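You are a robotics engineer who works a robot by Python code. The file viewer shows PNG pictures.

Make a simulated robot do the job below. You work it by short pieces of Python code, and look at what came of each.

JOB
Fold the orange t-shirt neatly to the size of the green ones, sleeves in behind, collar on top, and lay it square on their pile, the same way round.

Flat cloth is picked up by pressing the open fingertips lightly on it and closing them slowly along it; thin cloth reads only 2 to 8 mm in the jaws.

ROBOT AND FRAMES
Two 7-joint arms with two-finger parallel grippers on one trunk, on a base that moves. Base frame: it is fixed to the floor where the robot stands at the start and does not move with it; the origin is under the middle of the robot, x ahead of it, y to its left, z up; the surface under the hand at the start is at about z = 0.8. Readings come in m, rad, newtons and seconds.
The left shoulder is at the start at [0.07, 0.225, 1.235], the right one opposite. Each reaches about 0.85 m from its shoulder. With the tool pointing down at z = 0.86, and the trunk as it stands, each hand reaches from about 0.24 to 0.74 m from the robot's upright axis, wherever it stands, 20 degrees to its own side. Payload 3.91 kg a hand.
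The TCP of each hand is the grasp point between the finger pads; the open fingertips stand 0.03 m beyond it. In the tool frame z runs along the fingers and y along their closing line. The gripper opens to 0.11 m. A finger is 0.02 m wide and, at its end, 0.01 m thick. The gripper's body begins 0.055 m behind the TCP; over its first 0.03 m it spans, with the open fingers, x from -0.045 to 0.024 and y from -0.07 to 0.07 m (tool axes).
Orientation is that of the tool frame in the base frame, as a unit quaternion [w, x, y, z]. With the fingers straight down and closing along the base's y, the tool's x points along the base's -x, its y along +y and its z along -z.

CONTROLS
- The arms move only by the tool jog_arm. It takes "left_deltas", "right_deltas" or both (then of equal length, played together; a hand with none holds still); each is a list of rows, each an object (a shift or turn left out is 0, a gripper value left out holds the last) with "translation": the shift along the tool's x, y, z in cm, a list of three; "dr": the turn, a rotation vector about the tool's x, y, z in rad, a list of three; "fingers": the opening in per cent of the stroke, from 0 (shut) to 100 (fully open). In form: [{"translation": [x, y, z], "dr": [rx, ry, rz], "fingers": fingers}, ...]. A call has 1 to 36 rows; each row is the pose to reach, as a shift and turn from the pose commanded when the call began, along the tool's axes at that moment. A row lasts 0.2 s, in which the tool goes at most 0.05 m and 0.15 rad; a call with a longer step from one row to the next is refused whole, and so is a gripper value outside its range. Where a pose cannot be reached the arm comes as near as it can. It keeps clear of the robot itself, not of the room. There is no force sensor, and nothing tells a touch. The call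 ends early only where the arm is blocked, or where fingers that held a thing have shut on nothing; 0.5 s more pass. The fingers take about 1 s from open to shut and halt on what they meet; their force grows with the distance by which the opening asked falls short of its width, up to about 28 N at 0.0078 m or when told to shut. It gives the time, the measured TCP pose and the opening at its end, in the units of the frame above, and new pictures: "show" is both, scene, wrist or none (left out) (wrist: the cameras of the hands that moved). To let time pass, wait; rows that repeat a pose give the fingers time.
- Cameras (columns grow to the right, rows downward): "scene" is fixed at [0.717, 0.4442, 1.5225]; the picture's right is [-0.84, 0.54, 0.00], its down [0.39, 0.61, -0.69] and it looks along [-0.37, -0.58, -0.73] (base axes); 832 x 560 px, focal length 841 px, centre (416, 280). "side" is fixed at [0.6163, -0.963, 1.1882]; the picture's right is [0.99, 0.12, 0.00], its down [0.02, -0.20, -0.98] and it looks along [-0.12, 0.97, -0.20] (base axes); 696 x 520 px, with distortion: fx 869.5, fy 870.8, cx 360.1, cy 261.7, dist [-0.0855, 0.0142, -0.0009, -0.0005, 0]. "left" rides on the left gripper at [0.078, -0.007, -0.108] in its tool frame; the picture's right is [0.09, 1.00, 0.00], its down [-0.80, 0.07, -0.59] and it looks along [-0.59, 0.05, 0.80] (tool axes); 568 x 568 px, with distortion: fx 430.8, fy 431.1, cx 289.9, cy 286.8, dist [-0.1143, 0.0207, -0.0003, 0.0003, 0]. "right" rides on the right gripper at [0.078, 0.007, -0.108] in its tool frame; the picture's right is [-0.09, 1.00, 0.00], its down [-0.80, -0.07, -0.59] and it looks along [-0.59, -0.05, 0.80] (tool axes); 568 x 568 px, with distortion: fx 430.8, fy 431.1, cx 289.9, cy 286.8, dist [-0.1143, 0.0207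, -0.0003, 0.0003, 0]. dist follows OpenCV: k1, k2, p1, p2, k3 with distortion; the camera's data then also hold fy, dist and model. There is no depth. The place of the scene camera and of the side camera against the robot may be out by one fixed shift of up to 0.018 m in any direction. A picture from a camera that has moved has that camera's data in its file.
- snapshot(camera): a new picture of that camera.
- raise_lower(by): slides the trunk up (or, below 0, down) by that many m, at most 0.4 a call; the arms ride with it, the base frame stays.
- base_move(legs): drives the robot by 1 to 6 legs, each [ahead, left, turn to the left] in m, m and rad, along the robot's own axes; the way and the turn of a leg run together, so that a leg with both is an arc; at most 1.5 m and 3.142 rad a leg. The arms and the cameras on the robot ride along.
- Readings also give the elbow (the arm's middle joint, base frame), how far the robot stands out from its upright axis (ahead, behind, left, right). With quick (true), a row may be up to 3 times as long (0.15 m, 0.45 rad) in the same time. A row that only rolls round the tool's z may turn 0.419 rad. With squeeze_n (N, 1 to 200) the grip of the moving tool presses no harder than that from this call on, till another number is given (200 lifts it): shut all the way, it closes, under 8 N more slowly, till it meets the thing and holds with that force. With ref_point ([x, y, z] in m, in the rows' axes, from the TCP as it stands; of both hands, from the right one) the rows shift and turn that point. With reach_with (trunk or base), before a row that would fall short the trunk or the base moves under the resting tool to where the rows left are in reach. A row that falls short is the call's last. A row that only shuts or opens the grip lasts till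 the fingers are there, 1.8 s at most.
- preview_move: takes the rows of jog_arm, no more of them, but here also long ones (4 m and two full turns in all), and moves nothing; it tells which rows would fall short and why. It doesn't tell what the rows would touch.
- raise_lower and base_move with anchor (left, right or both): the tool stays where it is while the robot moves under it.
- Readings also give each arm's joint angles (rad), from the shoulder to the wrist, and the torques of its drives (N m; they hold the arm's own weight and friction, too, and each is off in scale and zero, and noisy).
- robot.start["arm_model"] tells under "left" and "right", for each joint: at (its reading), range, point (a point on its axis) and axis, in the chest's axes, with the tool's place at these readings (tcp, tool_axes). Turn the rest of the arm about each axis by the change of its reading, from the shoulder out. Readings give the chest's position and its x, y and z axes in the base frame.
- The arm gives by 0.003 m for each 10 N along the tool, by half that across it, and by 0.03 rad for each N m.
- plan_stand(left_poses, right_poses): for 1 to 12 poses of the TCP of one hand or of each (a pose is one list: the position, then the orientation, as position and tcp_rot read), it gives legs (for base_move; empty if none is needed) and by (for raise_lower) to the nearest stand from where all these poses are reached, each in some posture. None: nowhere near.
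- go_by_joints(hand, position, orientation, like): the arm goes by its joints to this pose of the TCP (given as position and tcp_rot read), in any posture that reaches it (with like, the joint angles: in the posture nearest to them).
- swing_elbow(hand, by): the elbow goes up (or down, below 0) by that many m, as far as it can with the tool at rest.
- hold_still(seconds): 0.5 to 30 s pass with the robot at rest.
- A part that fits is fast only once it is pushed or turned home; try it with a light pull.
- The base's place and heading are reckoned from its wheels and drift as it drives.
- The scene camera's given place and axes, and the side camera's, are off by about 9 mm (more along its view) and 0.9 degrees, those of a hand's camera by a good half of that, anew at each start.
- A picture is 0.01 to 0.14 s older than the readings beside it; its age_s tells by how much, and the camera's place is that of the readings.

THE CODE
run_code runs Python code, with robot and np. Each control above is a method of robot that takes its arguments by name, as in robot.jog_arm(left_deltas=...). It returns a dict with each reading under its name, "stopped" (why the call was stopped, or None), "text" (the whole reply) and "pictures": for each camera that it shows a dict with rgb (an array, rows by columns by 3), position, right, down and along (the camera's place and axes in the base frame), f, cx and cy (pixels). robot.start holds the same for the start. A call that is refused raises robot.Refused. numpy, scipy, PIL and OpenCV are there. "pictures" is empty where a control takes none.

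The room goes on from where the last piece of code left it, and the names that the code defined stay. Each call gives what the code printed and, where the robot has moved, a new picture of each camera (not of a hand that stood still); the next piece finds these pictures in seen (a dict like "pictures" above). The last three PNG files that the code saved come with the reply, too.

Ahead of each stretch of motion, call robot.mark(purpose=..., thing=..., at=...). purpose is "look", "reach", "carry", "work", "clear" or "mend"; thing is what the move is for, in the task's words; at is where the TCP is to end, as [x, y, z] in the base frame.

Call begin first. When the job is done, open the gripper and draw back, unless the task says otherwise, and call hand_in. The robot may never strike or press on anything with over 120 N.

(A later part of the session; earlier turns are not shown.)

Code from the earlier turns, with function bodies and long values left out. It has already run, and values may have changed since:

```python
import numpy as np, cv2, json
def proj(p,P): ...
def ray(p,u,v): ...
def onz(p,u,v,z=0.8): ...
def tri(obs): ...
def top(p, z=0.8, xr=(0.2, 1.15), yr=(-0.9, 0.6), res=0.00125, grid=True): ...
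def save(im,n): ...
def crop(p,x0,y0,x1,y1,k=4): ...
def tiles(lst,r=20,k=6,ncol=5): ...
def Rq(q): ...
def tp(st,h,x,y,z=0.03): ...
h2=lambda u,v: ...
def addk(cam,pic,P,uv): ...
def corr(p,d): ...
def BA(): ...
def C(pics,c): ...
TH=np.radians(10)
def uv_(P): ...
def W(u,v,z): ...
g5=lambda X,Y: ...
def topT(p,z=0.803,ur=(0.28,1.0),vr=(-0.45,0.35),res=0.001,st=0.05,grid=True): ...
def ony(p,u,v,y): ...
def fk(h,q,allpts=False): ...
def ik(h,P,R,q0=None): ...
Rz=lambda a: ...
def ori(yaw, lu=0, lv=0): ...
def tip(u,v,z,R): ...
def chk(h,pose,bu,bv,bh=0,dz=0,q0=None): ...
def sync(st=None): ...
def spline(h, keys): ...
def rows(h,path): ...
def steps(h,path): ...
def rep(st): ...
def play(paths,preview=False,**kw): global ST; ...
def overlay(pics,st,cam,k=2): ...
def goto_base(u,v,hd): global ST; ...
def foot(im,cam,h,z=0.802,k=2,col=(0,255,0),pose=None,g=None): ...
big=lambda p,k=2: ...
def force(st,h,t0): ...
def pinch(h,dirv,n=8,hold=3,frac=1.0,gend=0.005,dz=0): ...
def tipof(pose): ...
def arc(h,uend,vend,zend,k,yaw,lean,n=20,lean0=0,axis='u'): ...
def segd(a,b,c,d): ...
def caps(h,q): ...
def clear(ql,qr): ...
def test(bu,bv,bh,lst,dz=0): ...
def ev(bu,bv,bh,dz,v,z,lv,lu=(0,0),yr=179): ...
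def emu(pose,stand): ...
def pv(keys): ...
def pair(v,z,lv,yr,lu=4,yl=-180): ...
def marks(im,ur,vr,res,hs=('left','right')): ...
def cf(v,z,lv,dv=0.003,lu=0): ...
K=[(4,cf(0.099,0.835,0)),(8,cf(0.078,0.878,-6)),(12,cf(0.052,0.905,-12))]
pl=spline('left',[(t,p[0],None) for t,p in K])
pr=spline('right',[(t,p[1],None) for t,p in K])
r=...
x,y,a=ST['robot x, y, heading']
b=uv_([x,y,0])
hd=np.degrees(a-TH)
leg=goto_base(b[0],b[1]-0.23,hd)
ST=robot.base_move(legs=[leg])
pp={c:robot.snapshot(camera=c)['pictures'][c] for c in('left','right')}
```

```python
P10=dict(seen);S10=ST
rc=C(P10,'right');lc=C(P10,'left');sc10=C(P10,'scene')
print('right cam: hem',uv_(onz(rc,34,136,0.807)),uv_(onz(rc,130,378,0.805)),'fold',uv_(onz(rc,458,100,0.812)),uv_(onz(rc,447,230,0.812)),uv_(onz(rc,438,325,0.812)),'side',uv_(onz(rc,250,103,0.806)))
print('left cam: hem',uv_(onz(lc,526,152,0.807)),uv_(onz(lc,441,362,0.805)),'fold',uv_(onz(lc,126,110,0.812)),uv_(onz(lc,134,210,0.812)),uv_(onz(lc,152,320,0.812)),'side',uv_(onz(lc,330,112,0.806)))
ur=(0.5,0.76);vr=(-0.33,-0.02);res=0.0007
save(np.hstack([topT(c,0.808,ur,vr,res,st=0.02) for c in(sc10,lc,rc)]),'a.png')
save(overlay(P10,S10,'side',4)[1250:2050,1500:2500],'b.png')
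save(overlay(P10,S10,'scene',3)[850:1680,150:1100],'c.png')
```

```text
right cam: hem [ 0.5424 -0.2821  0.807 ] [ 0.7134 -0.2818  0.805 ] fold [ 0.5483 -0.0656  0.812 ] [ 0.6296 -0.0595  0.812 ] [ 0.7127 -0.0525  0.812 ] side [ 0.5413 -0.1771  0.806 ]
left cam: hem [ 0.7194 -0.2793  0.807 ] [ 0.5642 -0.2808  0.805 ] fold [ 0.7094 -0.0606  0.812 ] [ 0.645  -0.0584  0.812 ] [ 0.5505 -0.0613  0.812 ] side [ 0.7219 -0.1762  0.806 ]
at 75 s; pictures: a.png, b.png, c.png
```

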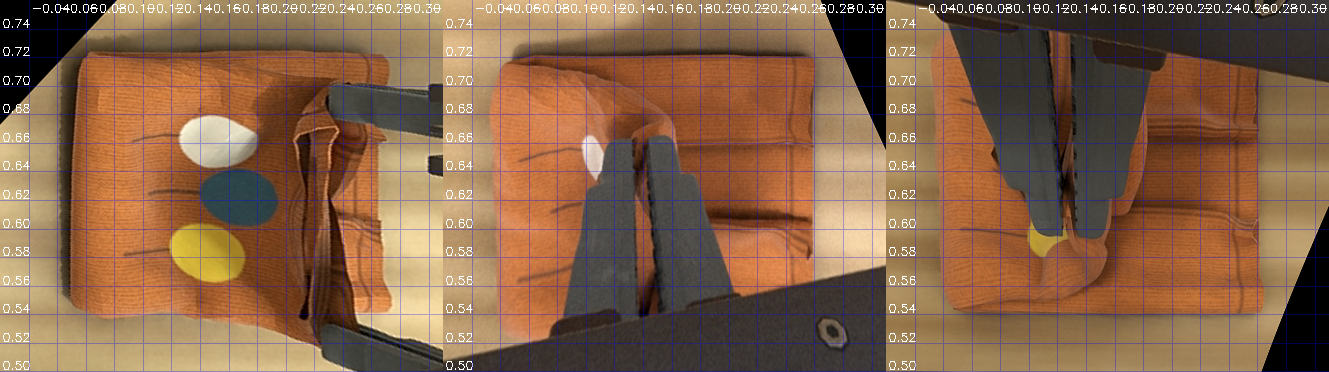

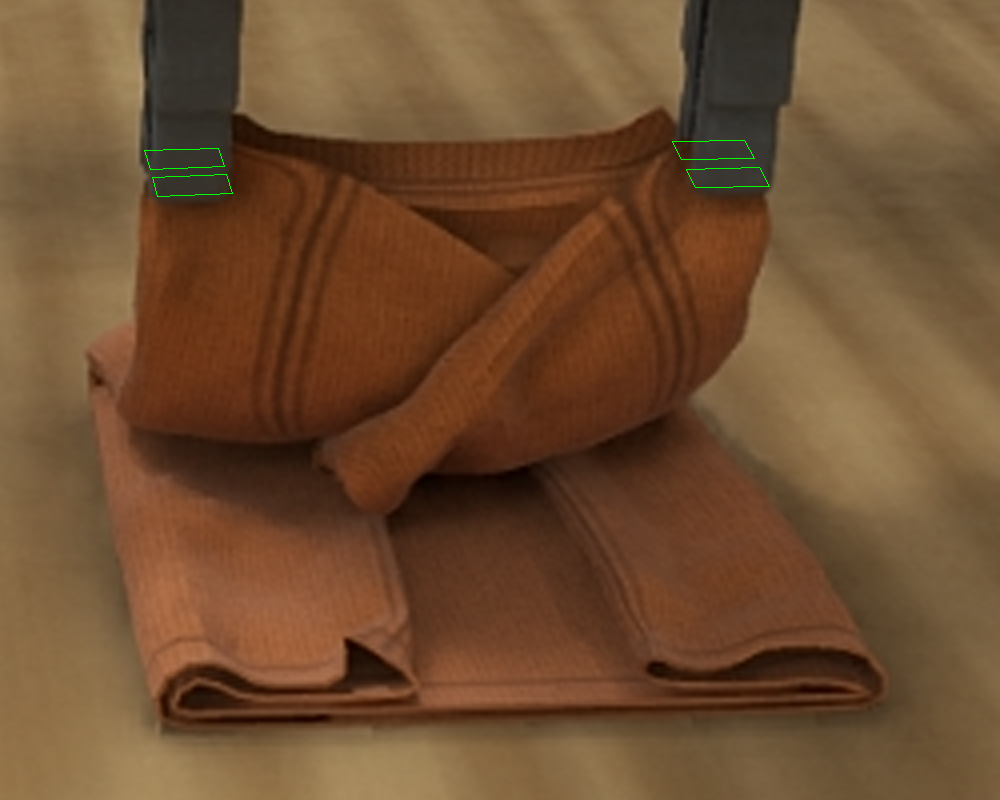

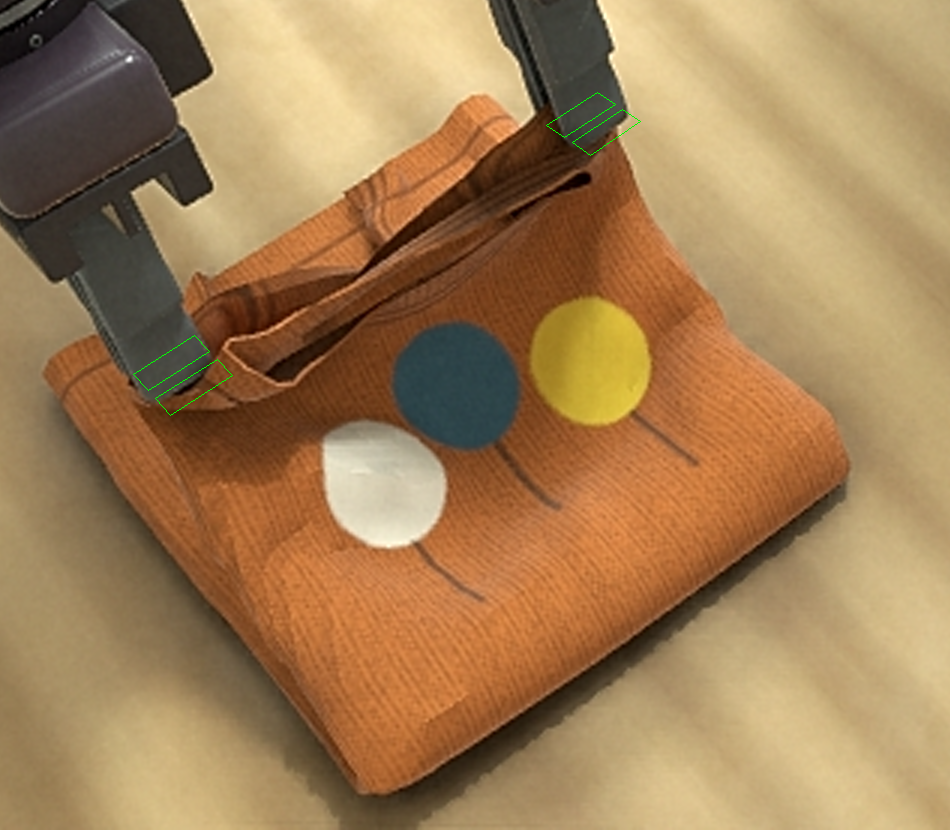

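```python
def cf2(v,z,lv,sp=0.002): return tip(0.702+sp,v,z,ori(-180,0,lv)),tip(0.558-sp,v+0.001,z,ori(2,0,lv))
K=[(4,cf2(-0.198,0.882,-18,0.001)),(8,cf2(-0.217,0.848,-25)),(12,cf2(-0.225,0.826,-28))]
pl=spline('left',[(t,p[0],None) for t,p in K]);pr=spline('right',[(t,p[1],None) for t,p in K])
r=play({'left':pl,'right':pr},preview=True)
if 'every row is in reach' in r['text']:
    r=play({'left':pl,'right':pr})
```

```text
{'left': array([0.012, 0.035]), 'right': array([0.012, 0.035])}
every row is in reach
left tip [ 0.704  -0.2244  0.826 ] err [0.0001 0.0008 0.0001] rot err 0.0069 gap 0.005 
   q [1.576, -0.29, -2.44, 0.801, -1.431, 0.524, -0.23] tau [17.73, 0.84, 2.88, -4.04, -0.8, -0.28, 0.05] elbow [0.578, -0.038, 1.222]
right tip [ 0.5561 -0.2229  0.8262] err [-0.      0.001   0.0002] rot err 0.0049 gap 0.0043 
   q [1.314, 0.494, -1.751, 1.782, -0.93, 0.014, 2.421] tau [13.46, -1.05, 8.47, 2.88, 0.43, 0.29, -0.03] elbow [0.482, -0.505, 1.162]
t 78.8 stopped None base [0.2068, -0.1045, -0.157] chest [0.2138, -0.1082, 1.235]
at 79 s; pictures: scene, right, left, side
```

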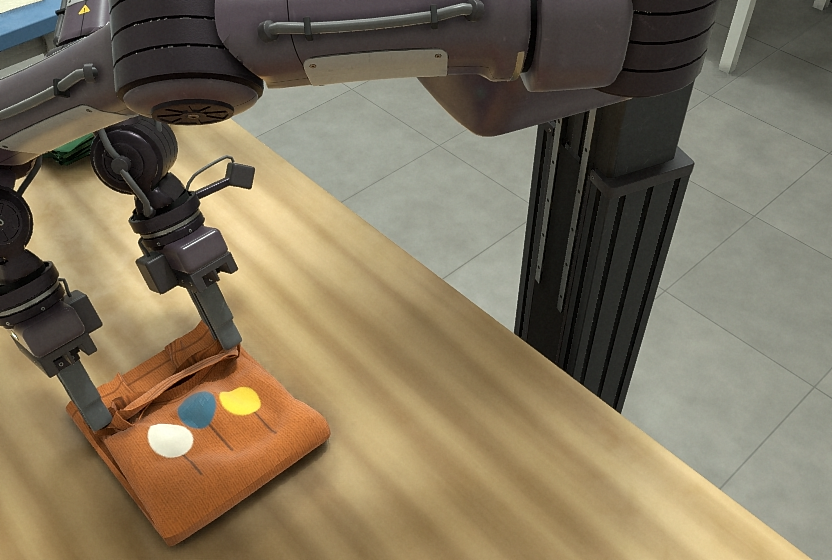

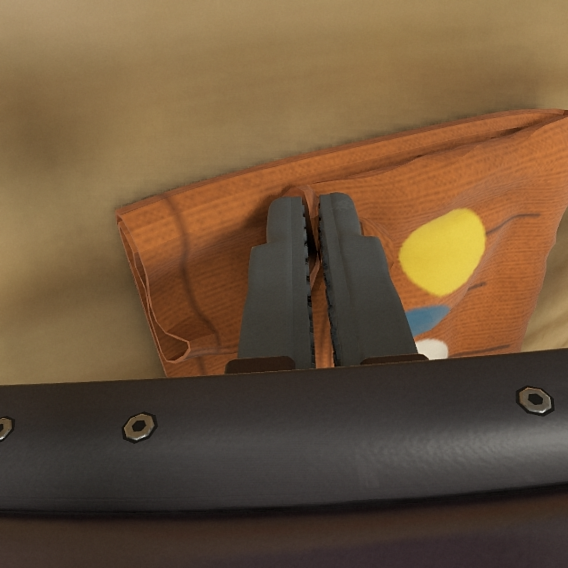

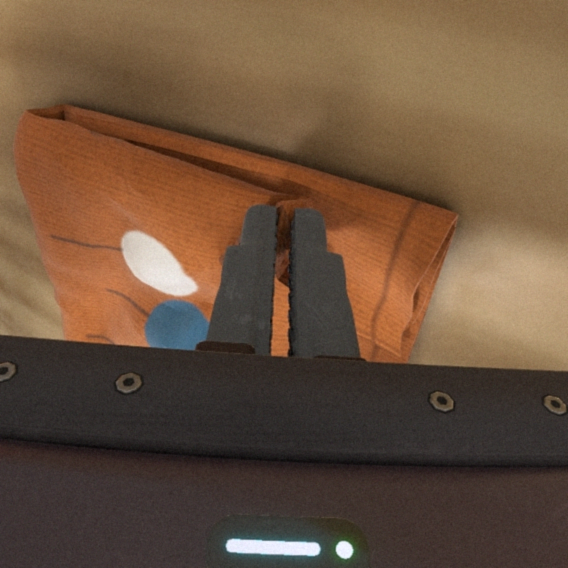

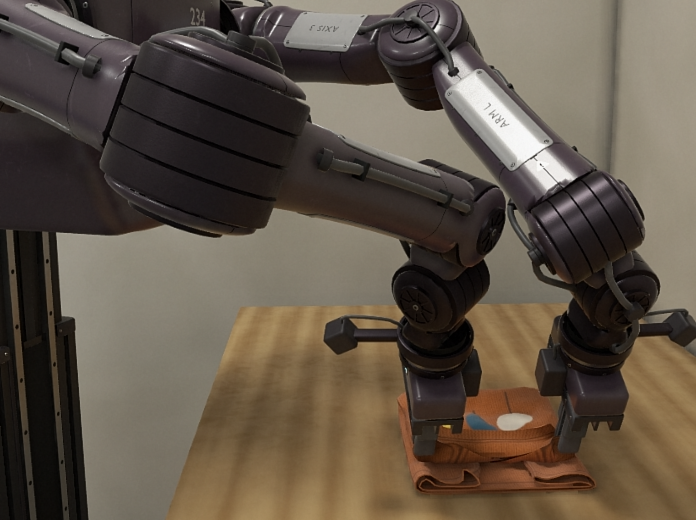

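```python
P11=dict(seen);S11=ST
rc=C(P11,'right');lc=C(P11,'left');sc11=C(P11,'scene')
save(crop(P11['scene'],50,300,350,560,4),'a.png')
save(crop(P11['side'],380,370,620,510,5),'b.png')
ur=(0.5,0.76);vr=(-0.33,-0.02);res=0.0007
save(np.hstack([topT(c,0.812,ur,vr,res,st=0.05) for c in(sc11,lc,rc)]),'c.png')
print('fold',uv_(onz(lc,16,140,0.812)),uv_(onz(lc,62,330,0.812)),'hem',uv_(onz(lc,459,216,0.807)),uv_(onz(rc,116,209,0.807)))
```

```text
fold [ 0.6965 -0.0464  0.812 ] [ 0.5481 -0.0382  0.812 ] hem [ 0.7203 -0.2803  0.807 ] [ 0.5425 -0.28    0.807 ]
at 79 s; pictures: a.png, b.png, c.png
```

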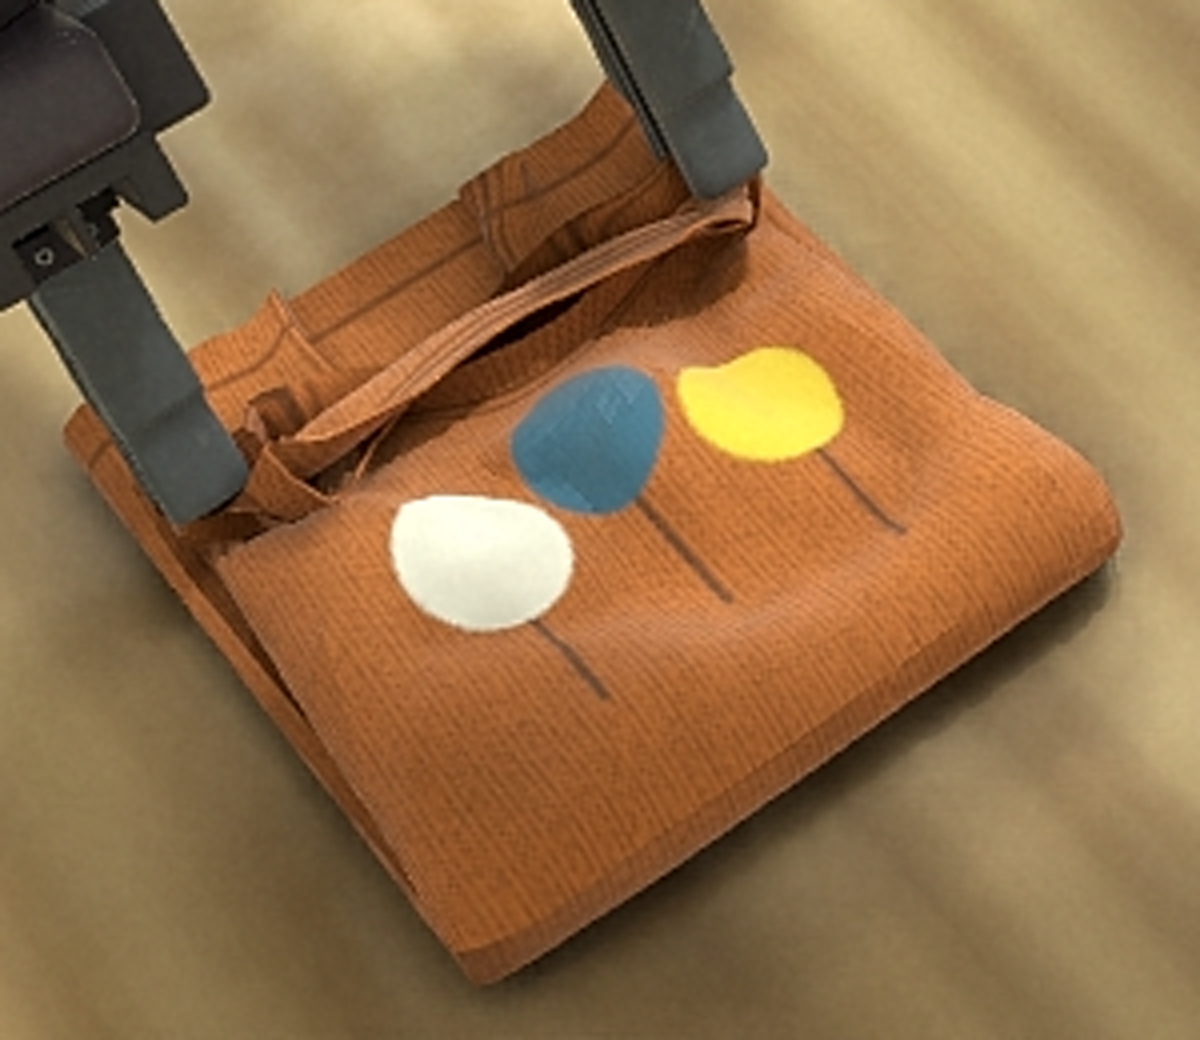

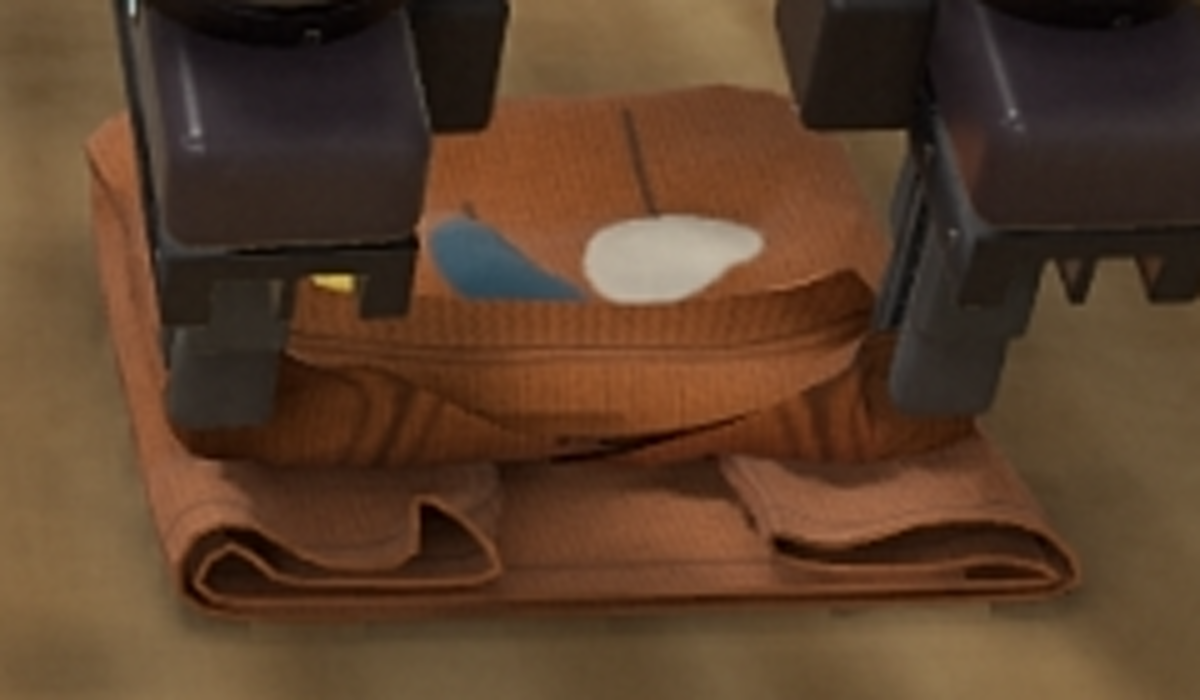

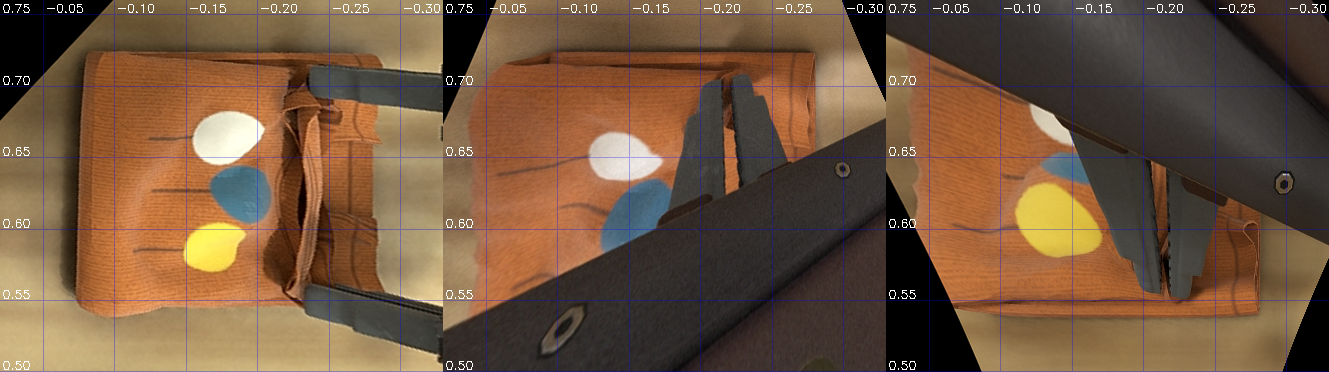

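```python
def cf3(v,z,lv,ul,ur): return tip(ul,v,z,ori(-180,0,lv)),tip(ur,v+0.001,z,ori(2,0,lv))
K=[(3,cf3(-0.234,0.826,-25,0.704,0.556),0.0),
   (8,cf3(-0.220,0.838,-20,0.702,0.558),0.046),
   (13,cf3(-0.215,0.821,0,0.696,0.565),0.046),
   (21,cf3(-0.296,0.817,2,0.696,0.565),0.040),
   (26,cf3(-0.296,0.885,0,0.702,0.558),0.046)]
pl=spline('left',[(t,p[0],g) for t,p,g in K]);pr=spline('right',[(t,p[1],g) for t,p,g in K])
r=play({'left':pl,'right':pr},preview=True)
if 'every row is in reach' in r['text']:
    robot.mark(purpose='work',thing='orange t-shirt, smooth shoulders and collar',at=pl[-1][0].tolist())
    r=play({'left':pl,'right':pr})
```

```text
{'left': array([0.02 , 0.095]), 'right': array([0.02 , 0.095])}
every row is in reach
left tip [ 0.7025 -0.2951  0.8854] err [0.0005 0.0009 0.0004] rot err 0.0026 gap 0.045 
   q [1.777, 0.103, -2.093, 1.3, -1.133, 0.325, -0.017] tau [17.39, 1.11, 6.82, -2.54, -0.1, 0.04, 0.02] elbow [0.607, 0.071, 1.286]
right tip [ 0.5581 -0.2935  0.8845] err [-0.      0.0013 -0.0005] rot err 0.0064 gap 0.0464 
   q [1.717, 0.291, -1.909, 1.854, -1.244, 0.049, 2.752] tau [13.99, -0.07, 8.1, -0.27, -0.11, -0.04, -0.08] elbow [0.518, -0.453, 1.27]
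t 85.5 stopped None base [0.2068, -0.1045, -0.157] chest [0.214, -0.1076, 1.2342]
at 86 s; pictures: scene, right, left, side
```

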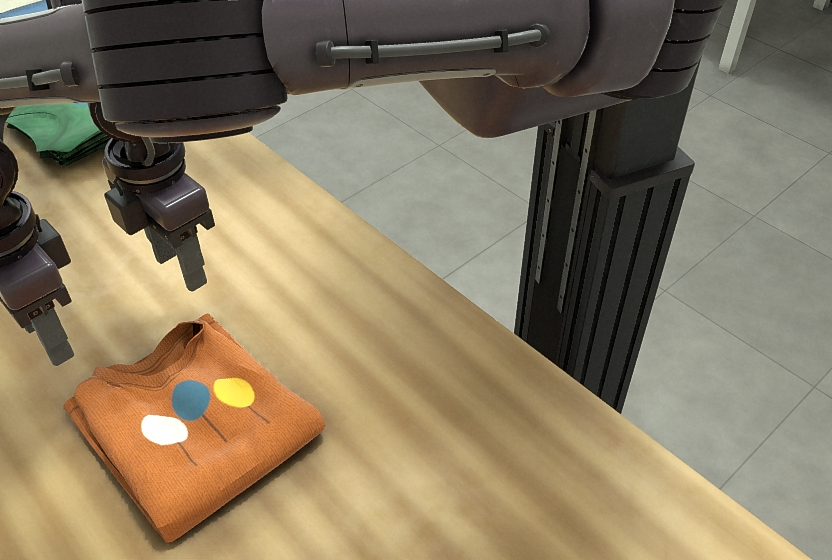

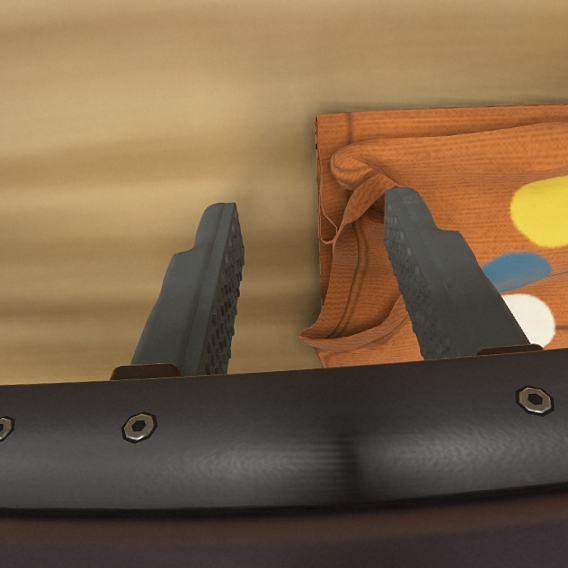

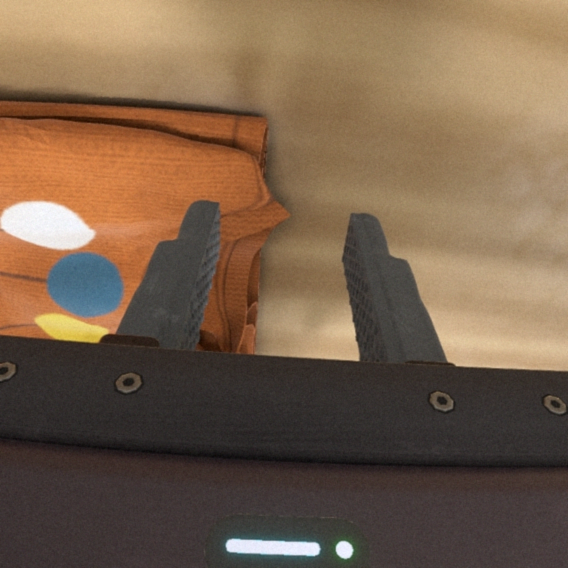

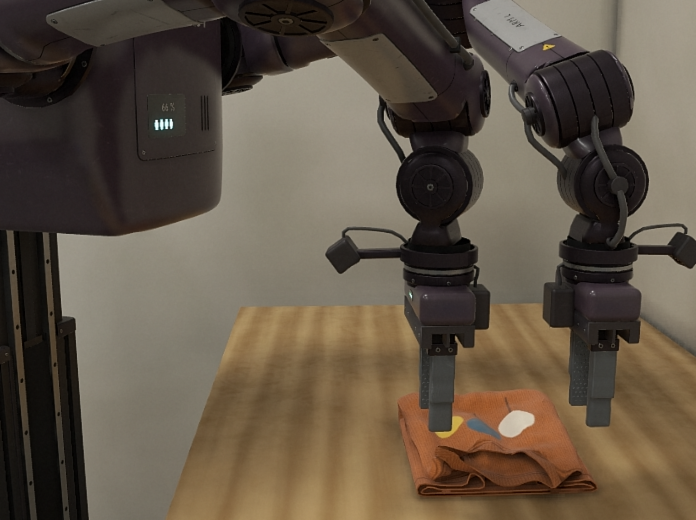

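```python
P12=dict(seen);S12=ST
rc=C(P12,'right');lc=C(P12,'left');sc12=C(P12,'scene');sd12=C(P12,'side')
save(np.hstack([crop(P12['scene'],50,300,350,560,3),crop(P12['right'],270,90,530,350,3)]),'a.png')
save(crop(P12['side'],380,370,620,510,5),'b.png')
ur=(0.5,0.76);vr=(-0.33,-0.02);res=0.0007
save(np.hstack([topT(c,0.815,ur,vr,res,st=0.05) for c in(sc12,lc,rc)]),'c.png')
```

```text
at 86 s; pictures: a.png, b.png, c.png
```

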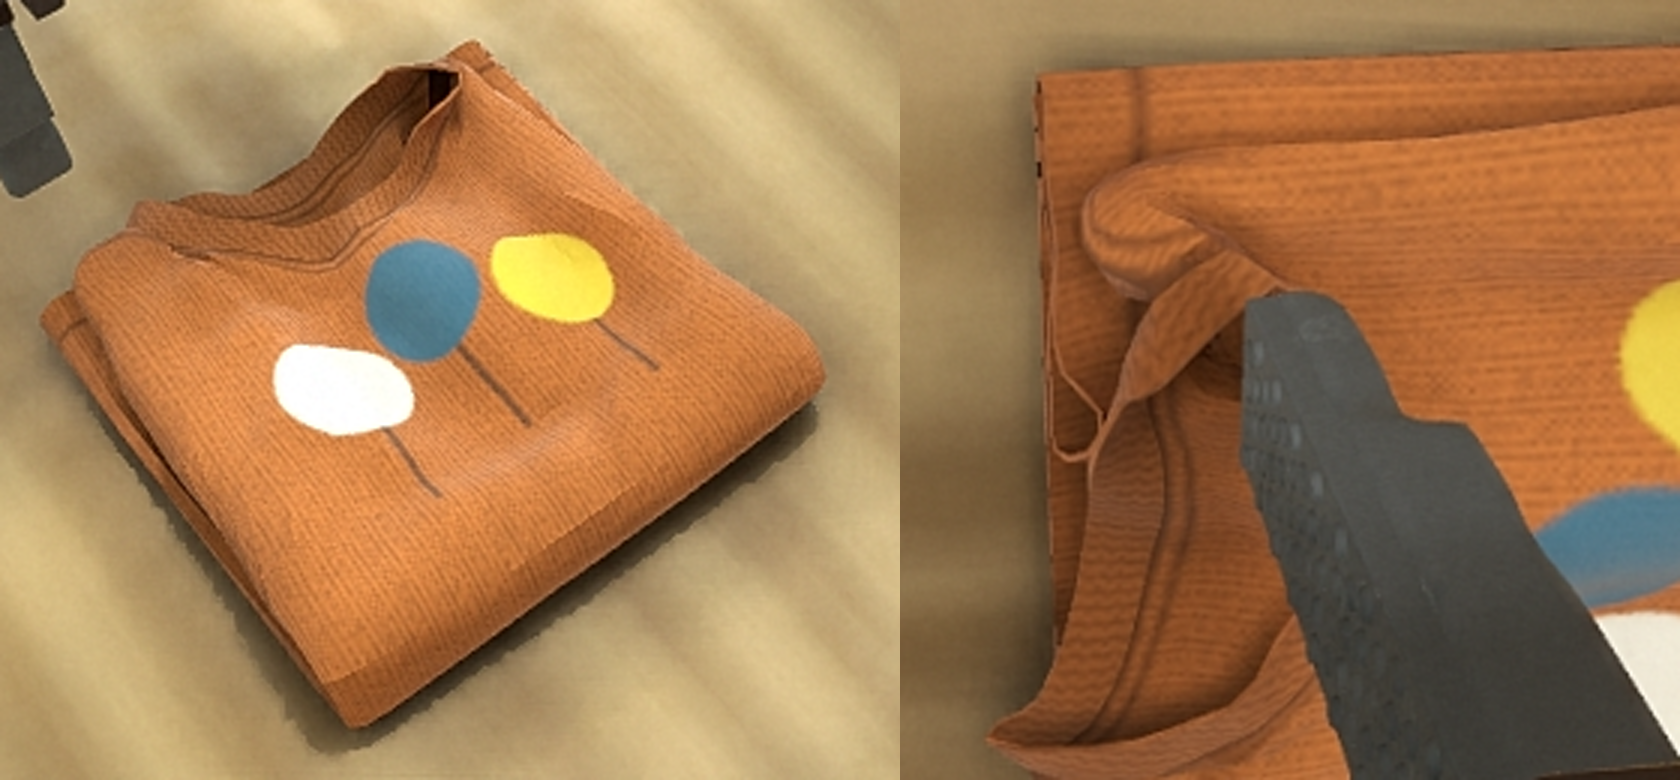

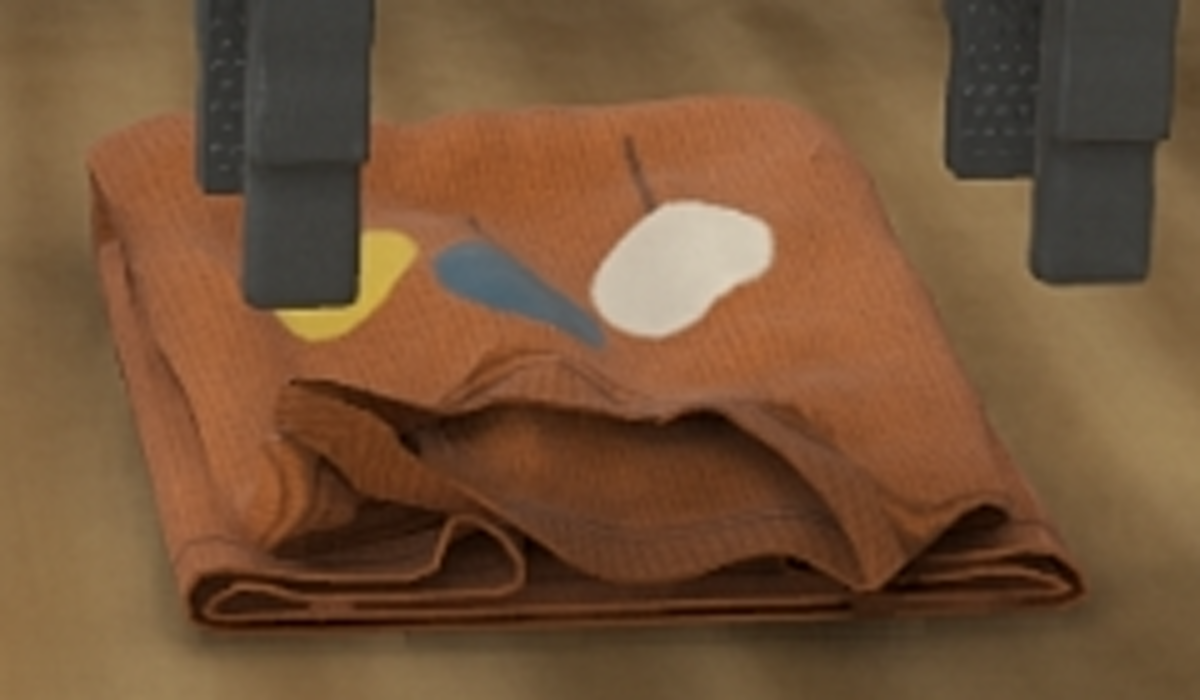

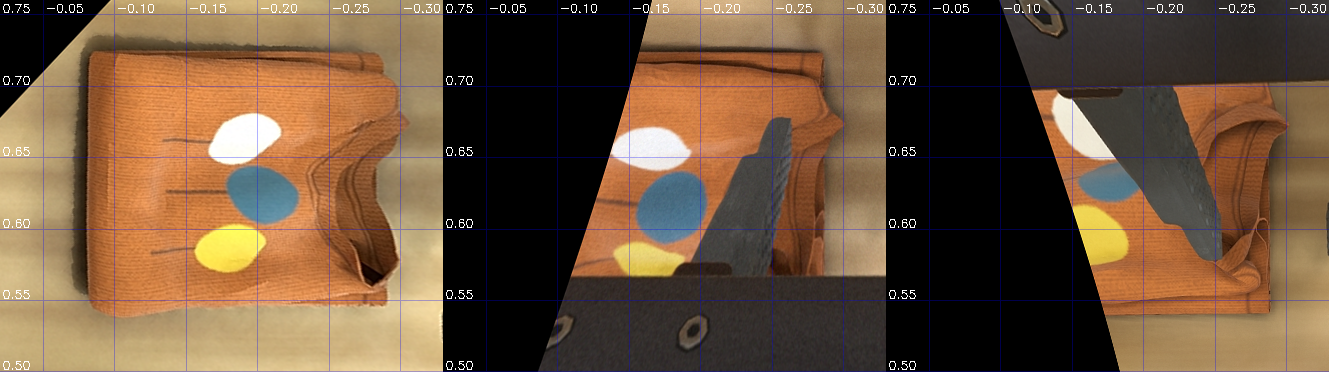

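```python
x,y,a=ST['robot x, y, heading'];b=uv_([x,y,0]);hd=np.degrees(a-TH);B=(b[0],b[1],hd);print(B)
def fe(v,z,lv,yr=2): return tip(0.706,v,z,ori(-180,0,lv)),tip(0.557,v,z,ori(yr,0,lv))
for lv in(9,5,0):
    print(lv)
    pv([(B,)+fe(-0.2,0.88,lv/2),(B,)+fe(-0.09,0.86,lv),(B,)+fe(-0.09,0.804,lv),(B,)+fe(-0.105,0.804,lv*1.5),(B,)+fe(-0.13,0.9,lv/2)])
```

```text
(np.float64(0.1855120087567304), np.float64(-0.13882285333129693), np.float64(-18.995437383553924))
9
   right hand would fall short: row 2, 3, 4, 5 (row 2: the arm would meet the robot's body; short by 0.044 m and 0.017 rad; another posture of the arm reaches the last pose; with reach_with the robot looks for a place from which the rows are in reach)
5
   right hand would fall short: row 2, 3, 4, 5 (row 2: the arm would meet the robot's body; short by 0.027 m and 0.017 rad; another posture of the arm reaches the last pose; with reach_with the robot looks for a place from which the rows are in reach)
0
   every row is in reach
at 86 s; pictures: scene, side
```

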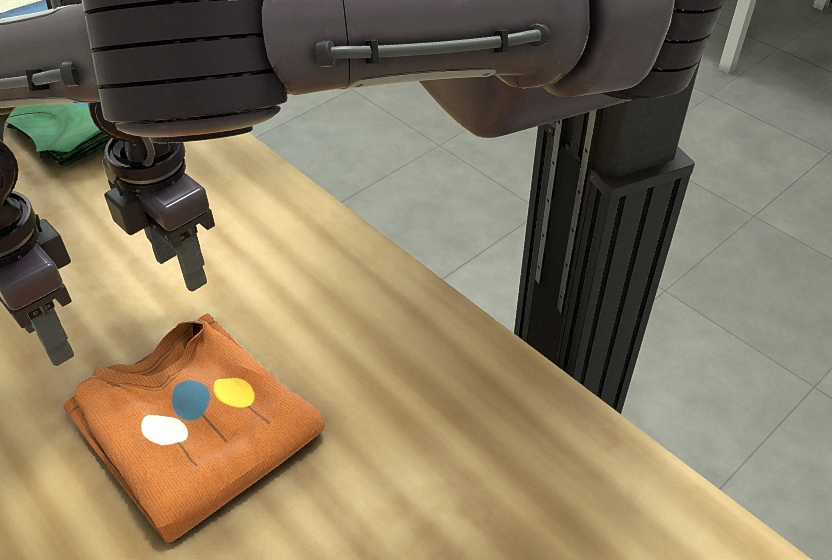

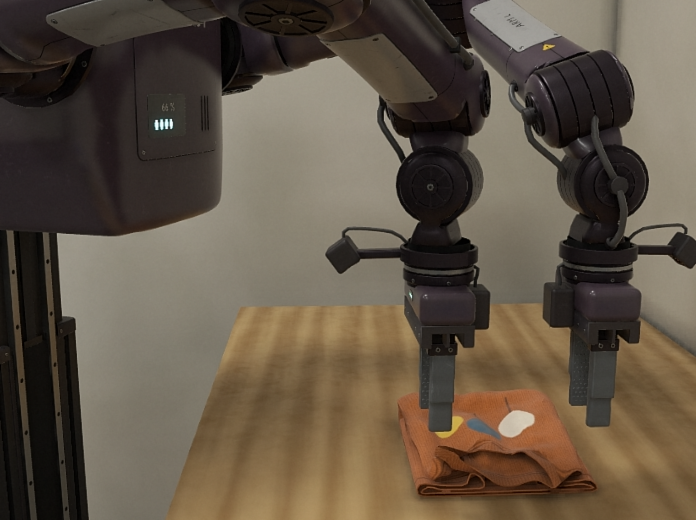

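```python
def two(cu,cv,z,rot,lean=0,sep=0.149,yr=2):
    # the pair of hands round a centre; rot: turn of the packet (deg); lean: toward the fold side
    a=np.radians(rot); d=np.array([np.cos(a),np.sin(a)])*sep/2; Rr=Rz(a)
    return tip(cu+d[0],cv+d[1],z,Rr@ori(-180,0,lean)),tip(cu-d[0],cv-d[1],z,Rr@ori(yr,0,lean))
Cs=(0.18,-0.05,-19);Ds=(0.04,-0.72,0)
keys=[(Cs,)+two(0.6315,-0.09,0.86,0,9),(Cs,)+two(0.6315,-0.09,0.804,0,9),(Cs,)+two(0.6315,-0.105,0.804,0,14),(Cs,)+two(0.6315,-0.14,0.9,0,8),(Cs,)+two(0.64,-0.19,0.99,15,3),
      (Cs,)+two(0.675,-0.235,1.07,71,0),(Ds,)+two(0.59,-0.745,1.02,90,0),(Ds,)+two(0.46,-0.745,0.93,90,5),(Ds,)+two(0.375,-0.745,0.84,90,12),(Ds,)+two(0.35,-0.745,0.95,90,0)]
pv(keys)
ql=np.array(ST['left_joint angles']);qr=np.array(ST['right_joint angles'])
for st,L,Rr in keys:
    ql,e1,r1=chk('left',L,*st,0,ql);qr,e2,r2=chk('right',Rr,*st,0,qr)
    print('     L',ql.round(2),round(e1*5+r1,2),' R',qr.round(2),round(e2*5+r2,2),clear(ql,qr))
```

```text
every row is in reach
     L [ 1.78  0.57 -2.17  1.66 -0.92  0.17 -0.15] 0.0  R [ 1.65 -0.23 -1.93  1.49 -1.36  0.08  2.92] 0.0 (np.float64(0.04), 'fore', 'fore')
     L [ 1.67  0.53 -2.2   1.57 -0.83  0.11 -0.18] 0.0  R [ 1.54 -0.27 -2.03  1.4  -1.27  0.02  2.88] 0.0 (np.float64(0.04), 'fore', 'fore')
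     L [ 1.64  0.56 -2.19  1.58 -0.76  0.11 -0.2 ] 0.0  R [ 1.55 -0.31 -2.06  1.36 -1.33  0.03  2.89] 0.0 (np.float64(0.041), 'fore', 'fore')
     L [ 1.83  0.43 -2.1   1.58 -1.01  0.25 -0.07] 0.0  R [ 1.73 -0.03 -1.87  1.67 -1.39  0.1   2.89] 0.0 (np.float64(0.037), 'fore', 'fore')
     L [ 1.96  0.27 -2.01  1.44 -1.24  0.41  0.18] 0.0  R [ 1.91  0.28 -1.78  1.84 -1.42  0.25  2.48] 0.0 (np.float64(0.035), 'fore', 'w')
     L [ 2.08  0.24 -1.93  1.39 -1.45  0.53  1.09] 0.0  R [ 2.15  0.29 -2.03  1.46 -1.37  0.58  1.06] 0.0 (np.float64(0.016), 'fore', 'fore')
     L [ 1.98  0.17 -1.98  1.29 -1.37  0.48  1.08] 0.0  R [ 2.06  0.29 -2.09  1.4  -1.29  0.52  1.03] 0.0 (np.float64(0.018), 'fore', 'fore')
     L [ 1.88  0.37 -1.95  1.95 -1.22  0.09  1.55] 0.0  R [ 1.98  0.5  -2.07  2.04 -1.14  0.1   1.46] 0.0 (np.float64(0.049), 'box', 'box')
     L [ 1.69  0.27 -2.09  2.16 -1.15 -0.36  1.84] 0.0  R [ 1.77  0.42 -2.21  2.26 -1.05 -0.4   1.7 ] 0.0 (np.float64(0.041), 'fore', 'fore')
     L [ 1.89  0.4  -1.83  2.26 -1.28  0.15  1.84] 0.0  R [ 2.02  0.56 -1.97  2.37 -1.2   0.16  1.73] 0.0 (np.float64(0.049), 'box', 'box')
at 86 s; pictures: scene, side
```

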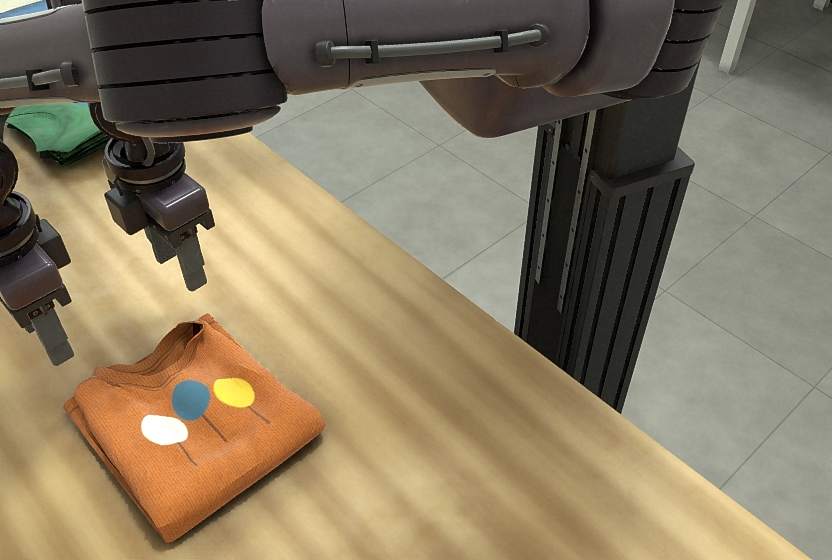

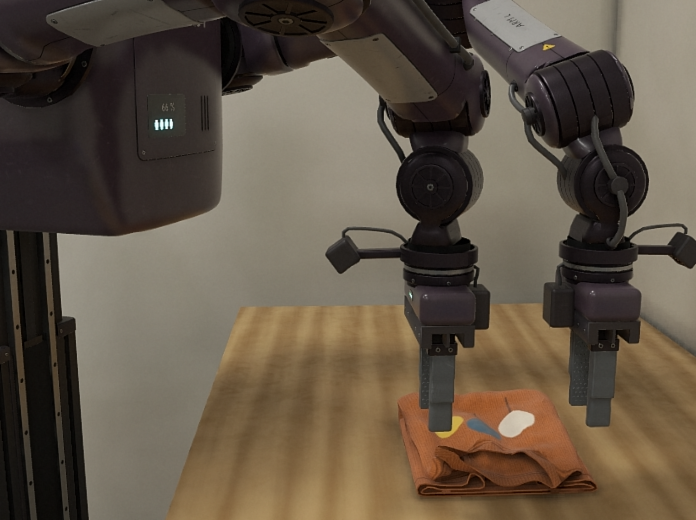

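```python
robot.mark(purpose='reach',thing='folded orange t-shirt, at its fold',at=W(0.706,-0.09,0.835).tolist())
leg=goto_base(0.18,-0.05,hd);leg[2]=0.0;print(leg)
ST=robot.base_move(legs=[leg]);sync();rep(ST)
L,Rr=two(0.6315,-0.089,0.852,0,9)
pl=spline('left',[(7,L,0.042)]);pr=spline('right',[(7,Rr,0.042)])
r=play({'left':pl,'right':pr},preview=True)
if 'every row is in reach' in r['text']: r=play({'left':pl,'right':pr})
```

```text
[-0.034123054052727746, 0.08219184081502239, 0.0]
left tip [ 0.6977 -0.2056  0.8846] err [0. 0. 0.] rot err 0.0 gap 0.045 
   q [1.775, 0.101, -2.094, 1.299, -1.133, 0.325, -0.019] tau [17.51, 1.05, 6.7, -2.66, 0.06, 0.1, -0.01] elbow [0.587, 0.157, 1.286]
right tip [ 0.5533 -0.204   0.8846] err [0. 0. 0.] rot err 0.0 gap 0.0464 
   q [1.717, 0.29, -1.909, 1.854, -1.244, 0.049, 2.751] tau [13.71, 0.86, 7.91, -0.6, -0.06, 0.07, -0.12] elbow [0.498, -0.366, 1.271]
t 87.2 stopped None base [0.1826, -0.0201, -0.161] chest [0.1935, -0.0205, 1.2342]
{'left': array([0.027, 0.033]), 'right': array([0.026, 0.034])}
every row is in reach
left tip [ 0.7056 -0.089   0.8518] err [-0.0004  0.0002 -0.0002] rot err 0.0059 gap 0.0421 
   q [1.768, 0.6, -2.147, 1.682, -0.932, 0.136, -0.154] tau [15.99, -0.37, 7.75, -1.12, 0.27, 0.07, 0.06] elbow [0.569, 0.304, 1.273]
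right tip [ 0.5568 -0.0897  0.8524] err [-0.0001 -0.0007  0.0004] rot err 0.0056 gap 0.0436 
   q [1.679, -0.246, -1.965, 1.51, -1.312, 0.105, 2.95] tau [13.23, 1.47, 7.7, -0.6, -0.34, -0.12, -0.1] elbow [0.518, -0.209, 1.256]
t 89.6 stopped None base [0.1826, -0.0203, -0.161] chest [0.1936, -0.0193, 1.2328]
at 90 s; pictures: scene, right, left, side
```

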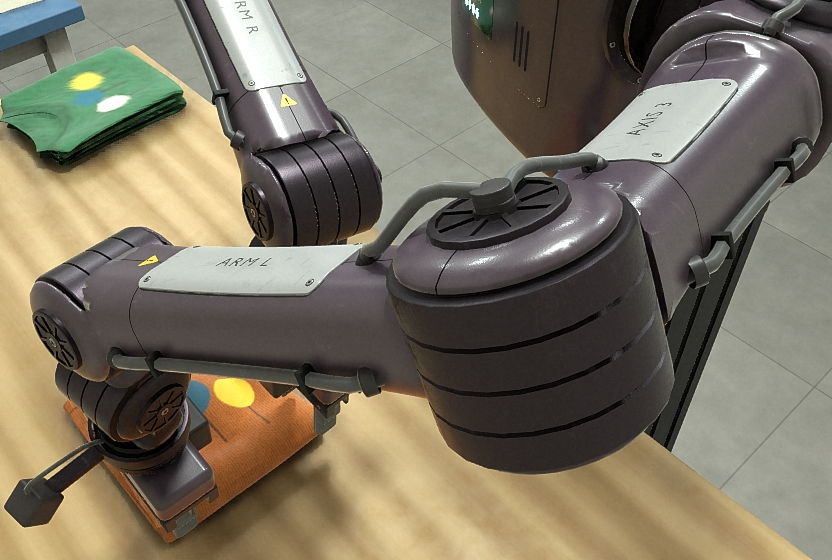

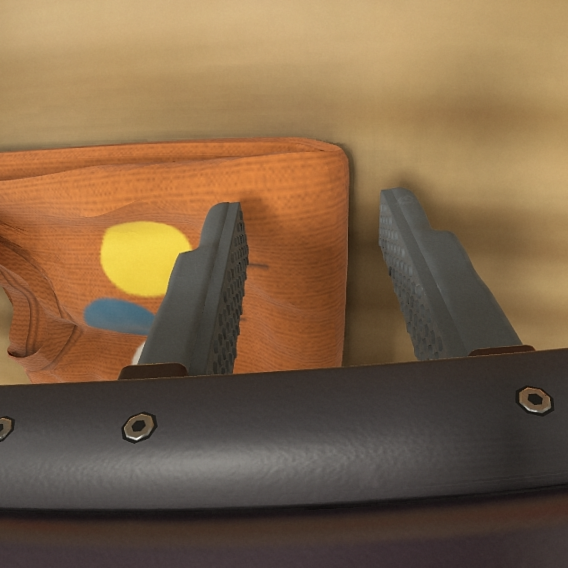

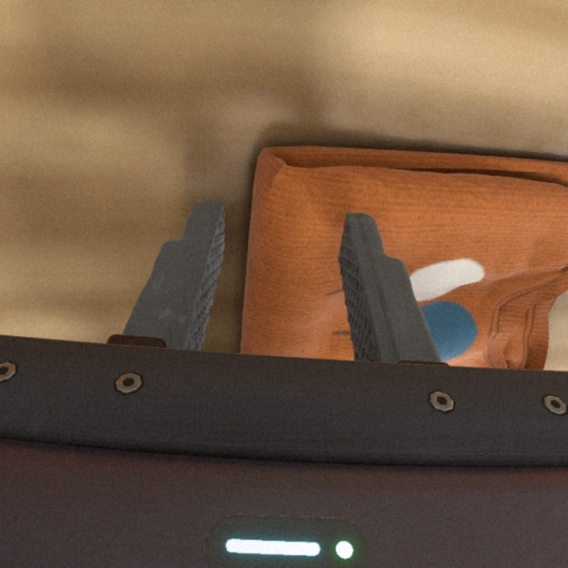

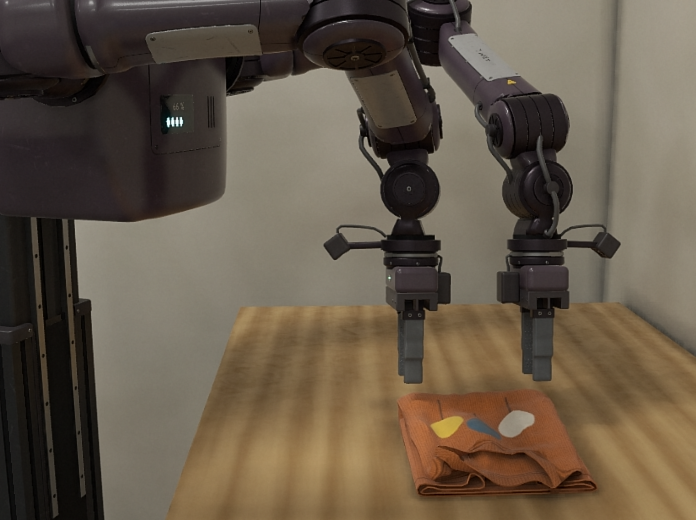

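```python
P13=dict(seen);S13=ST
rc=C(P13,'right');lc=C(P13,'left')
ur=(0.51,0.76);vr=(-0.25,-0.02);res=0.0004
save(np.hstack([marks(topT(c,0.812,ur,vr,res,st=0.02),ur,vr,res) for c in(lc,rc)]),'a.png')
print('R fold',[uv_(onz(rc,*p,0.812)) for p in((349,165),(347,260),(343,360))],'lower side',uv_(onz(rc,250,139,0.807)),'upper side',uv_(onz(rc,250,156,0.815)))
print('L fold',[uv_(onz(lc,*p,0.812)) for p in((257,165),(248,260),(241,350))],'lower side',uv_(onz(lc,370,150,0.807)),'upper side',uv_(onz(lc,370,168,0.815)))
```

```text
R fold [array([ 0.5522, -0.0793,  0.812 ]), array([ 0.5969, -0.0794,  0.812 ]), array([ 0.6614, -0.0801,  0.812 ])] lower side [ 0.5429 -0.1198  0.807 ] upper side [ 0.5473 -0.1184  0.815 ]
L fold [array([ 0.7149, -0.084 ,  0.812 ]), array([ 0.6671, -0.0819,  0.812 ]), array([ 0.6063, -0.0797,  0.812 ])] lower side [ 0.7215 -0.1344  0.807 ] upper side [ 0.7162 -0.1329  0.815 ]
at 90 s; pictures: a.png
```

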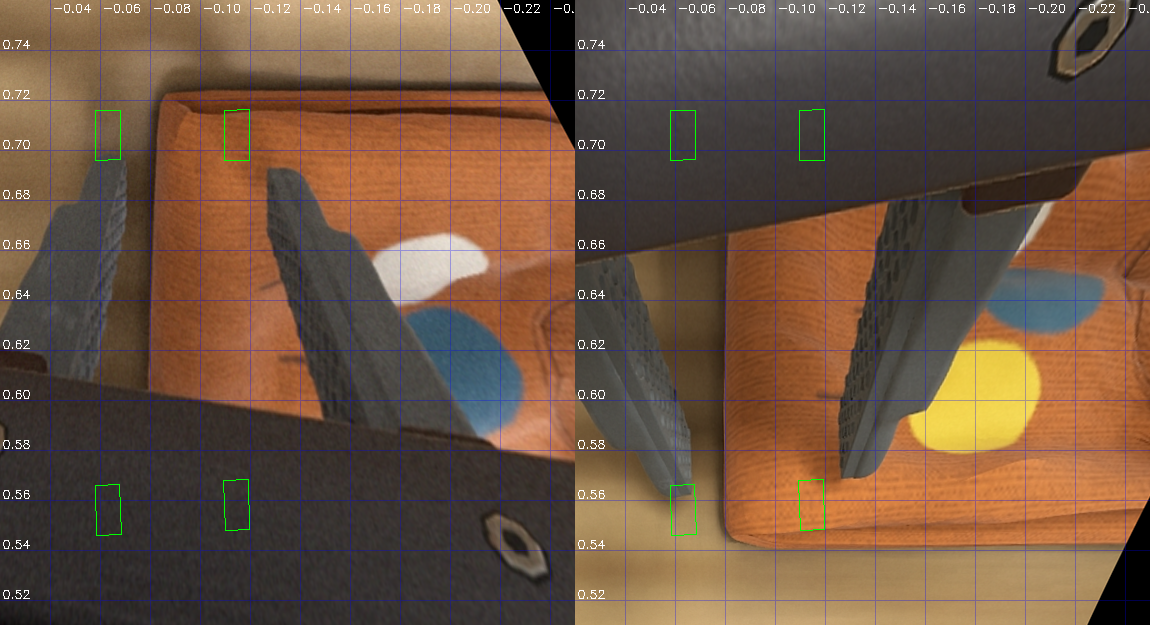

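```python
def lt(v,z,lv): return tip(0.703,v,z,ori(-180,0,lv))
def rt(v,z,lv): return tip(0.560,v,z,ori(2,0,lv))
pl=spline('left',[(4,lt(-0.1005,0.816,9),None),(7,lt(-0.1005,0.8035,9),None)])
pr=spline('right',[(4,rt(-0.096,0.816,9),None),(7,rt(-0.096,0.8035,9),None)])
r=play({'left':pl,'right':pr},preview=True)
if 'every row is in reach' in r['text']: r=play({'left':pl,'right':pr})
```

```text
{'left': array([0.013, 0.   ]), 'right': array([0.012, 0.   ])}
every row is in reach
left tip [ 0.703  -0.1007  0.8054] err [-0.0001 -0.      0.0019] rot err 0.008 gap 0.0421 
   q [1.665, 0.527, -2.18, 1.592, -0.843, 0.094, -0.164] tau [14.4, 0.76, 6.34, -0.53, 0.12, 0.1, 0.03] elbow [0.579, 0.283, 1.249]
right tip [ 0.5599 -0.0965  0.8056] err [-0.     -0.0004  0.0021] rot err 0.0056 gap 0.0436 
   q [1.581, -0.267, -2.058, 1.426, -1.244, 0.045, 2.906] tau [11.65, -0.2, 6.12, -0.88, -0.27, -0.12, -0.13] elbow [0.518, -0.204, 1.229]
t 91.5 stopped None base [0.1826, -0.0203, -0.161] chest [0.1926, -0.0194, 1.2348]
at 92 s; pictures: scene, right, left, side
```

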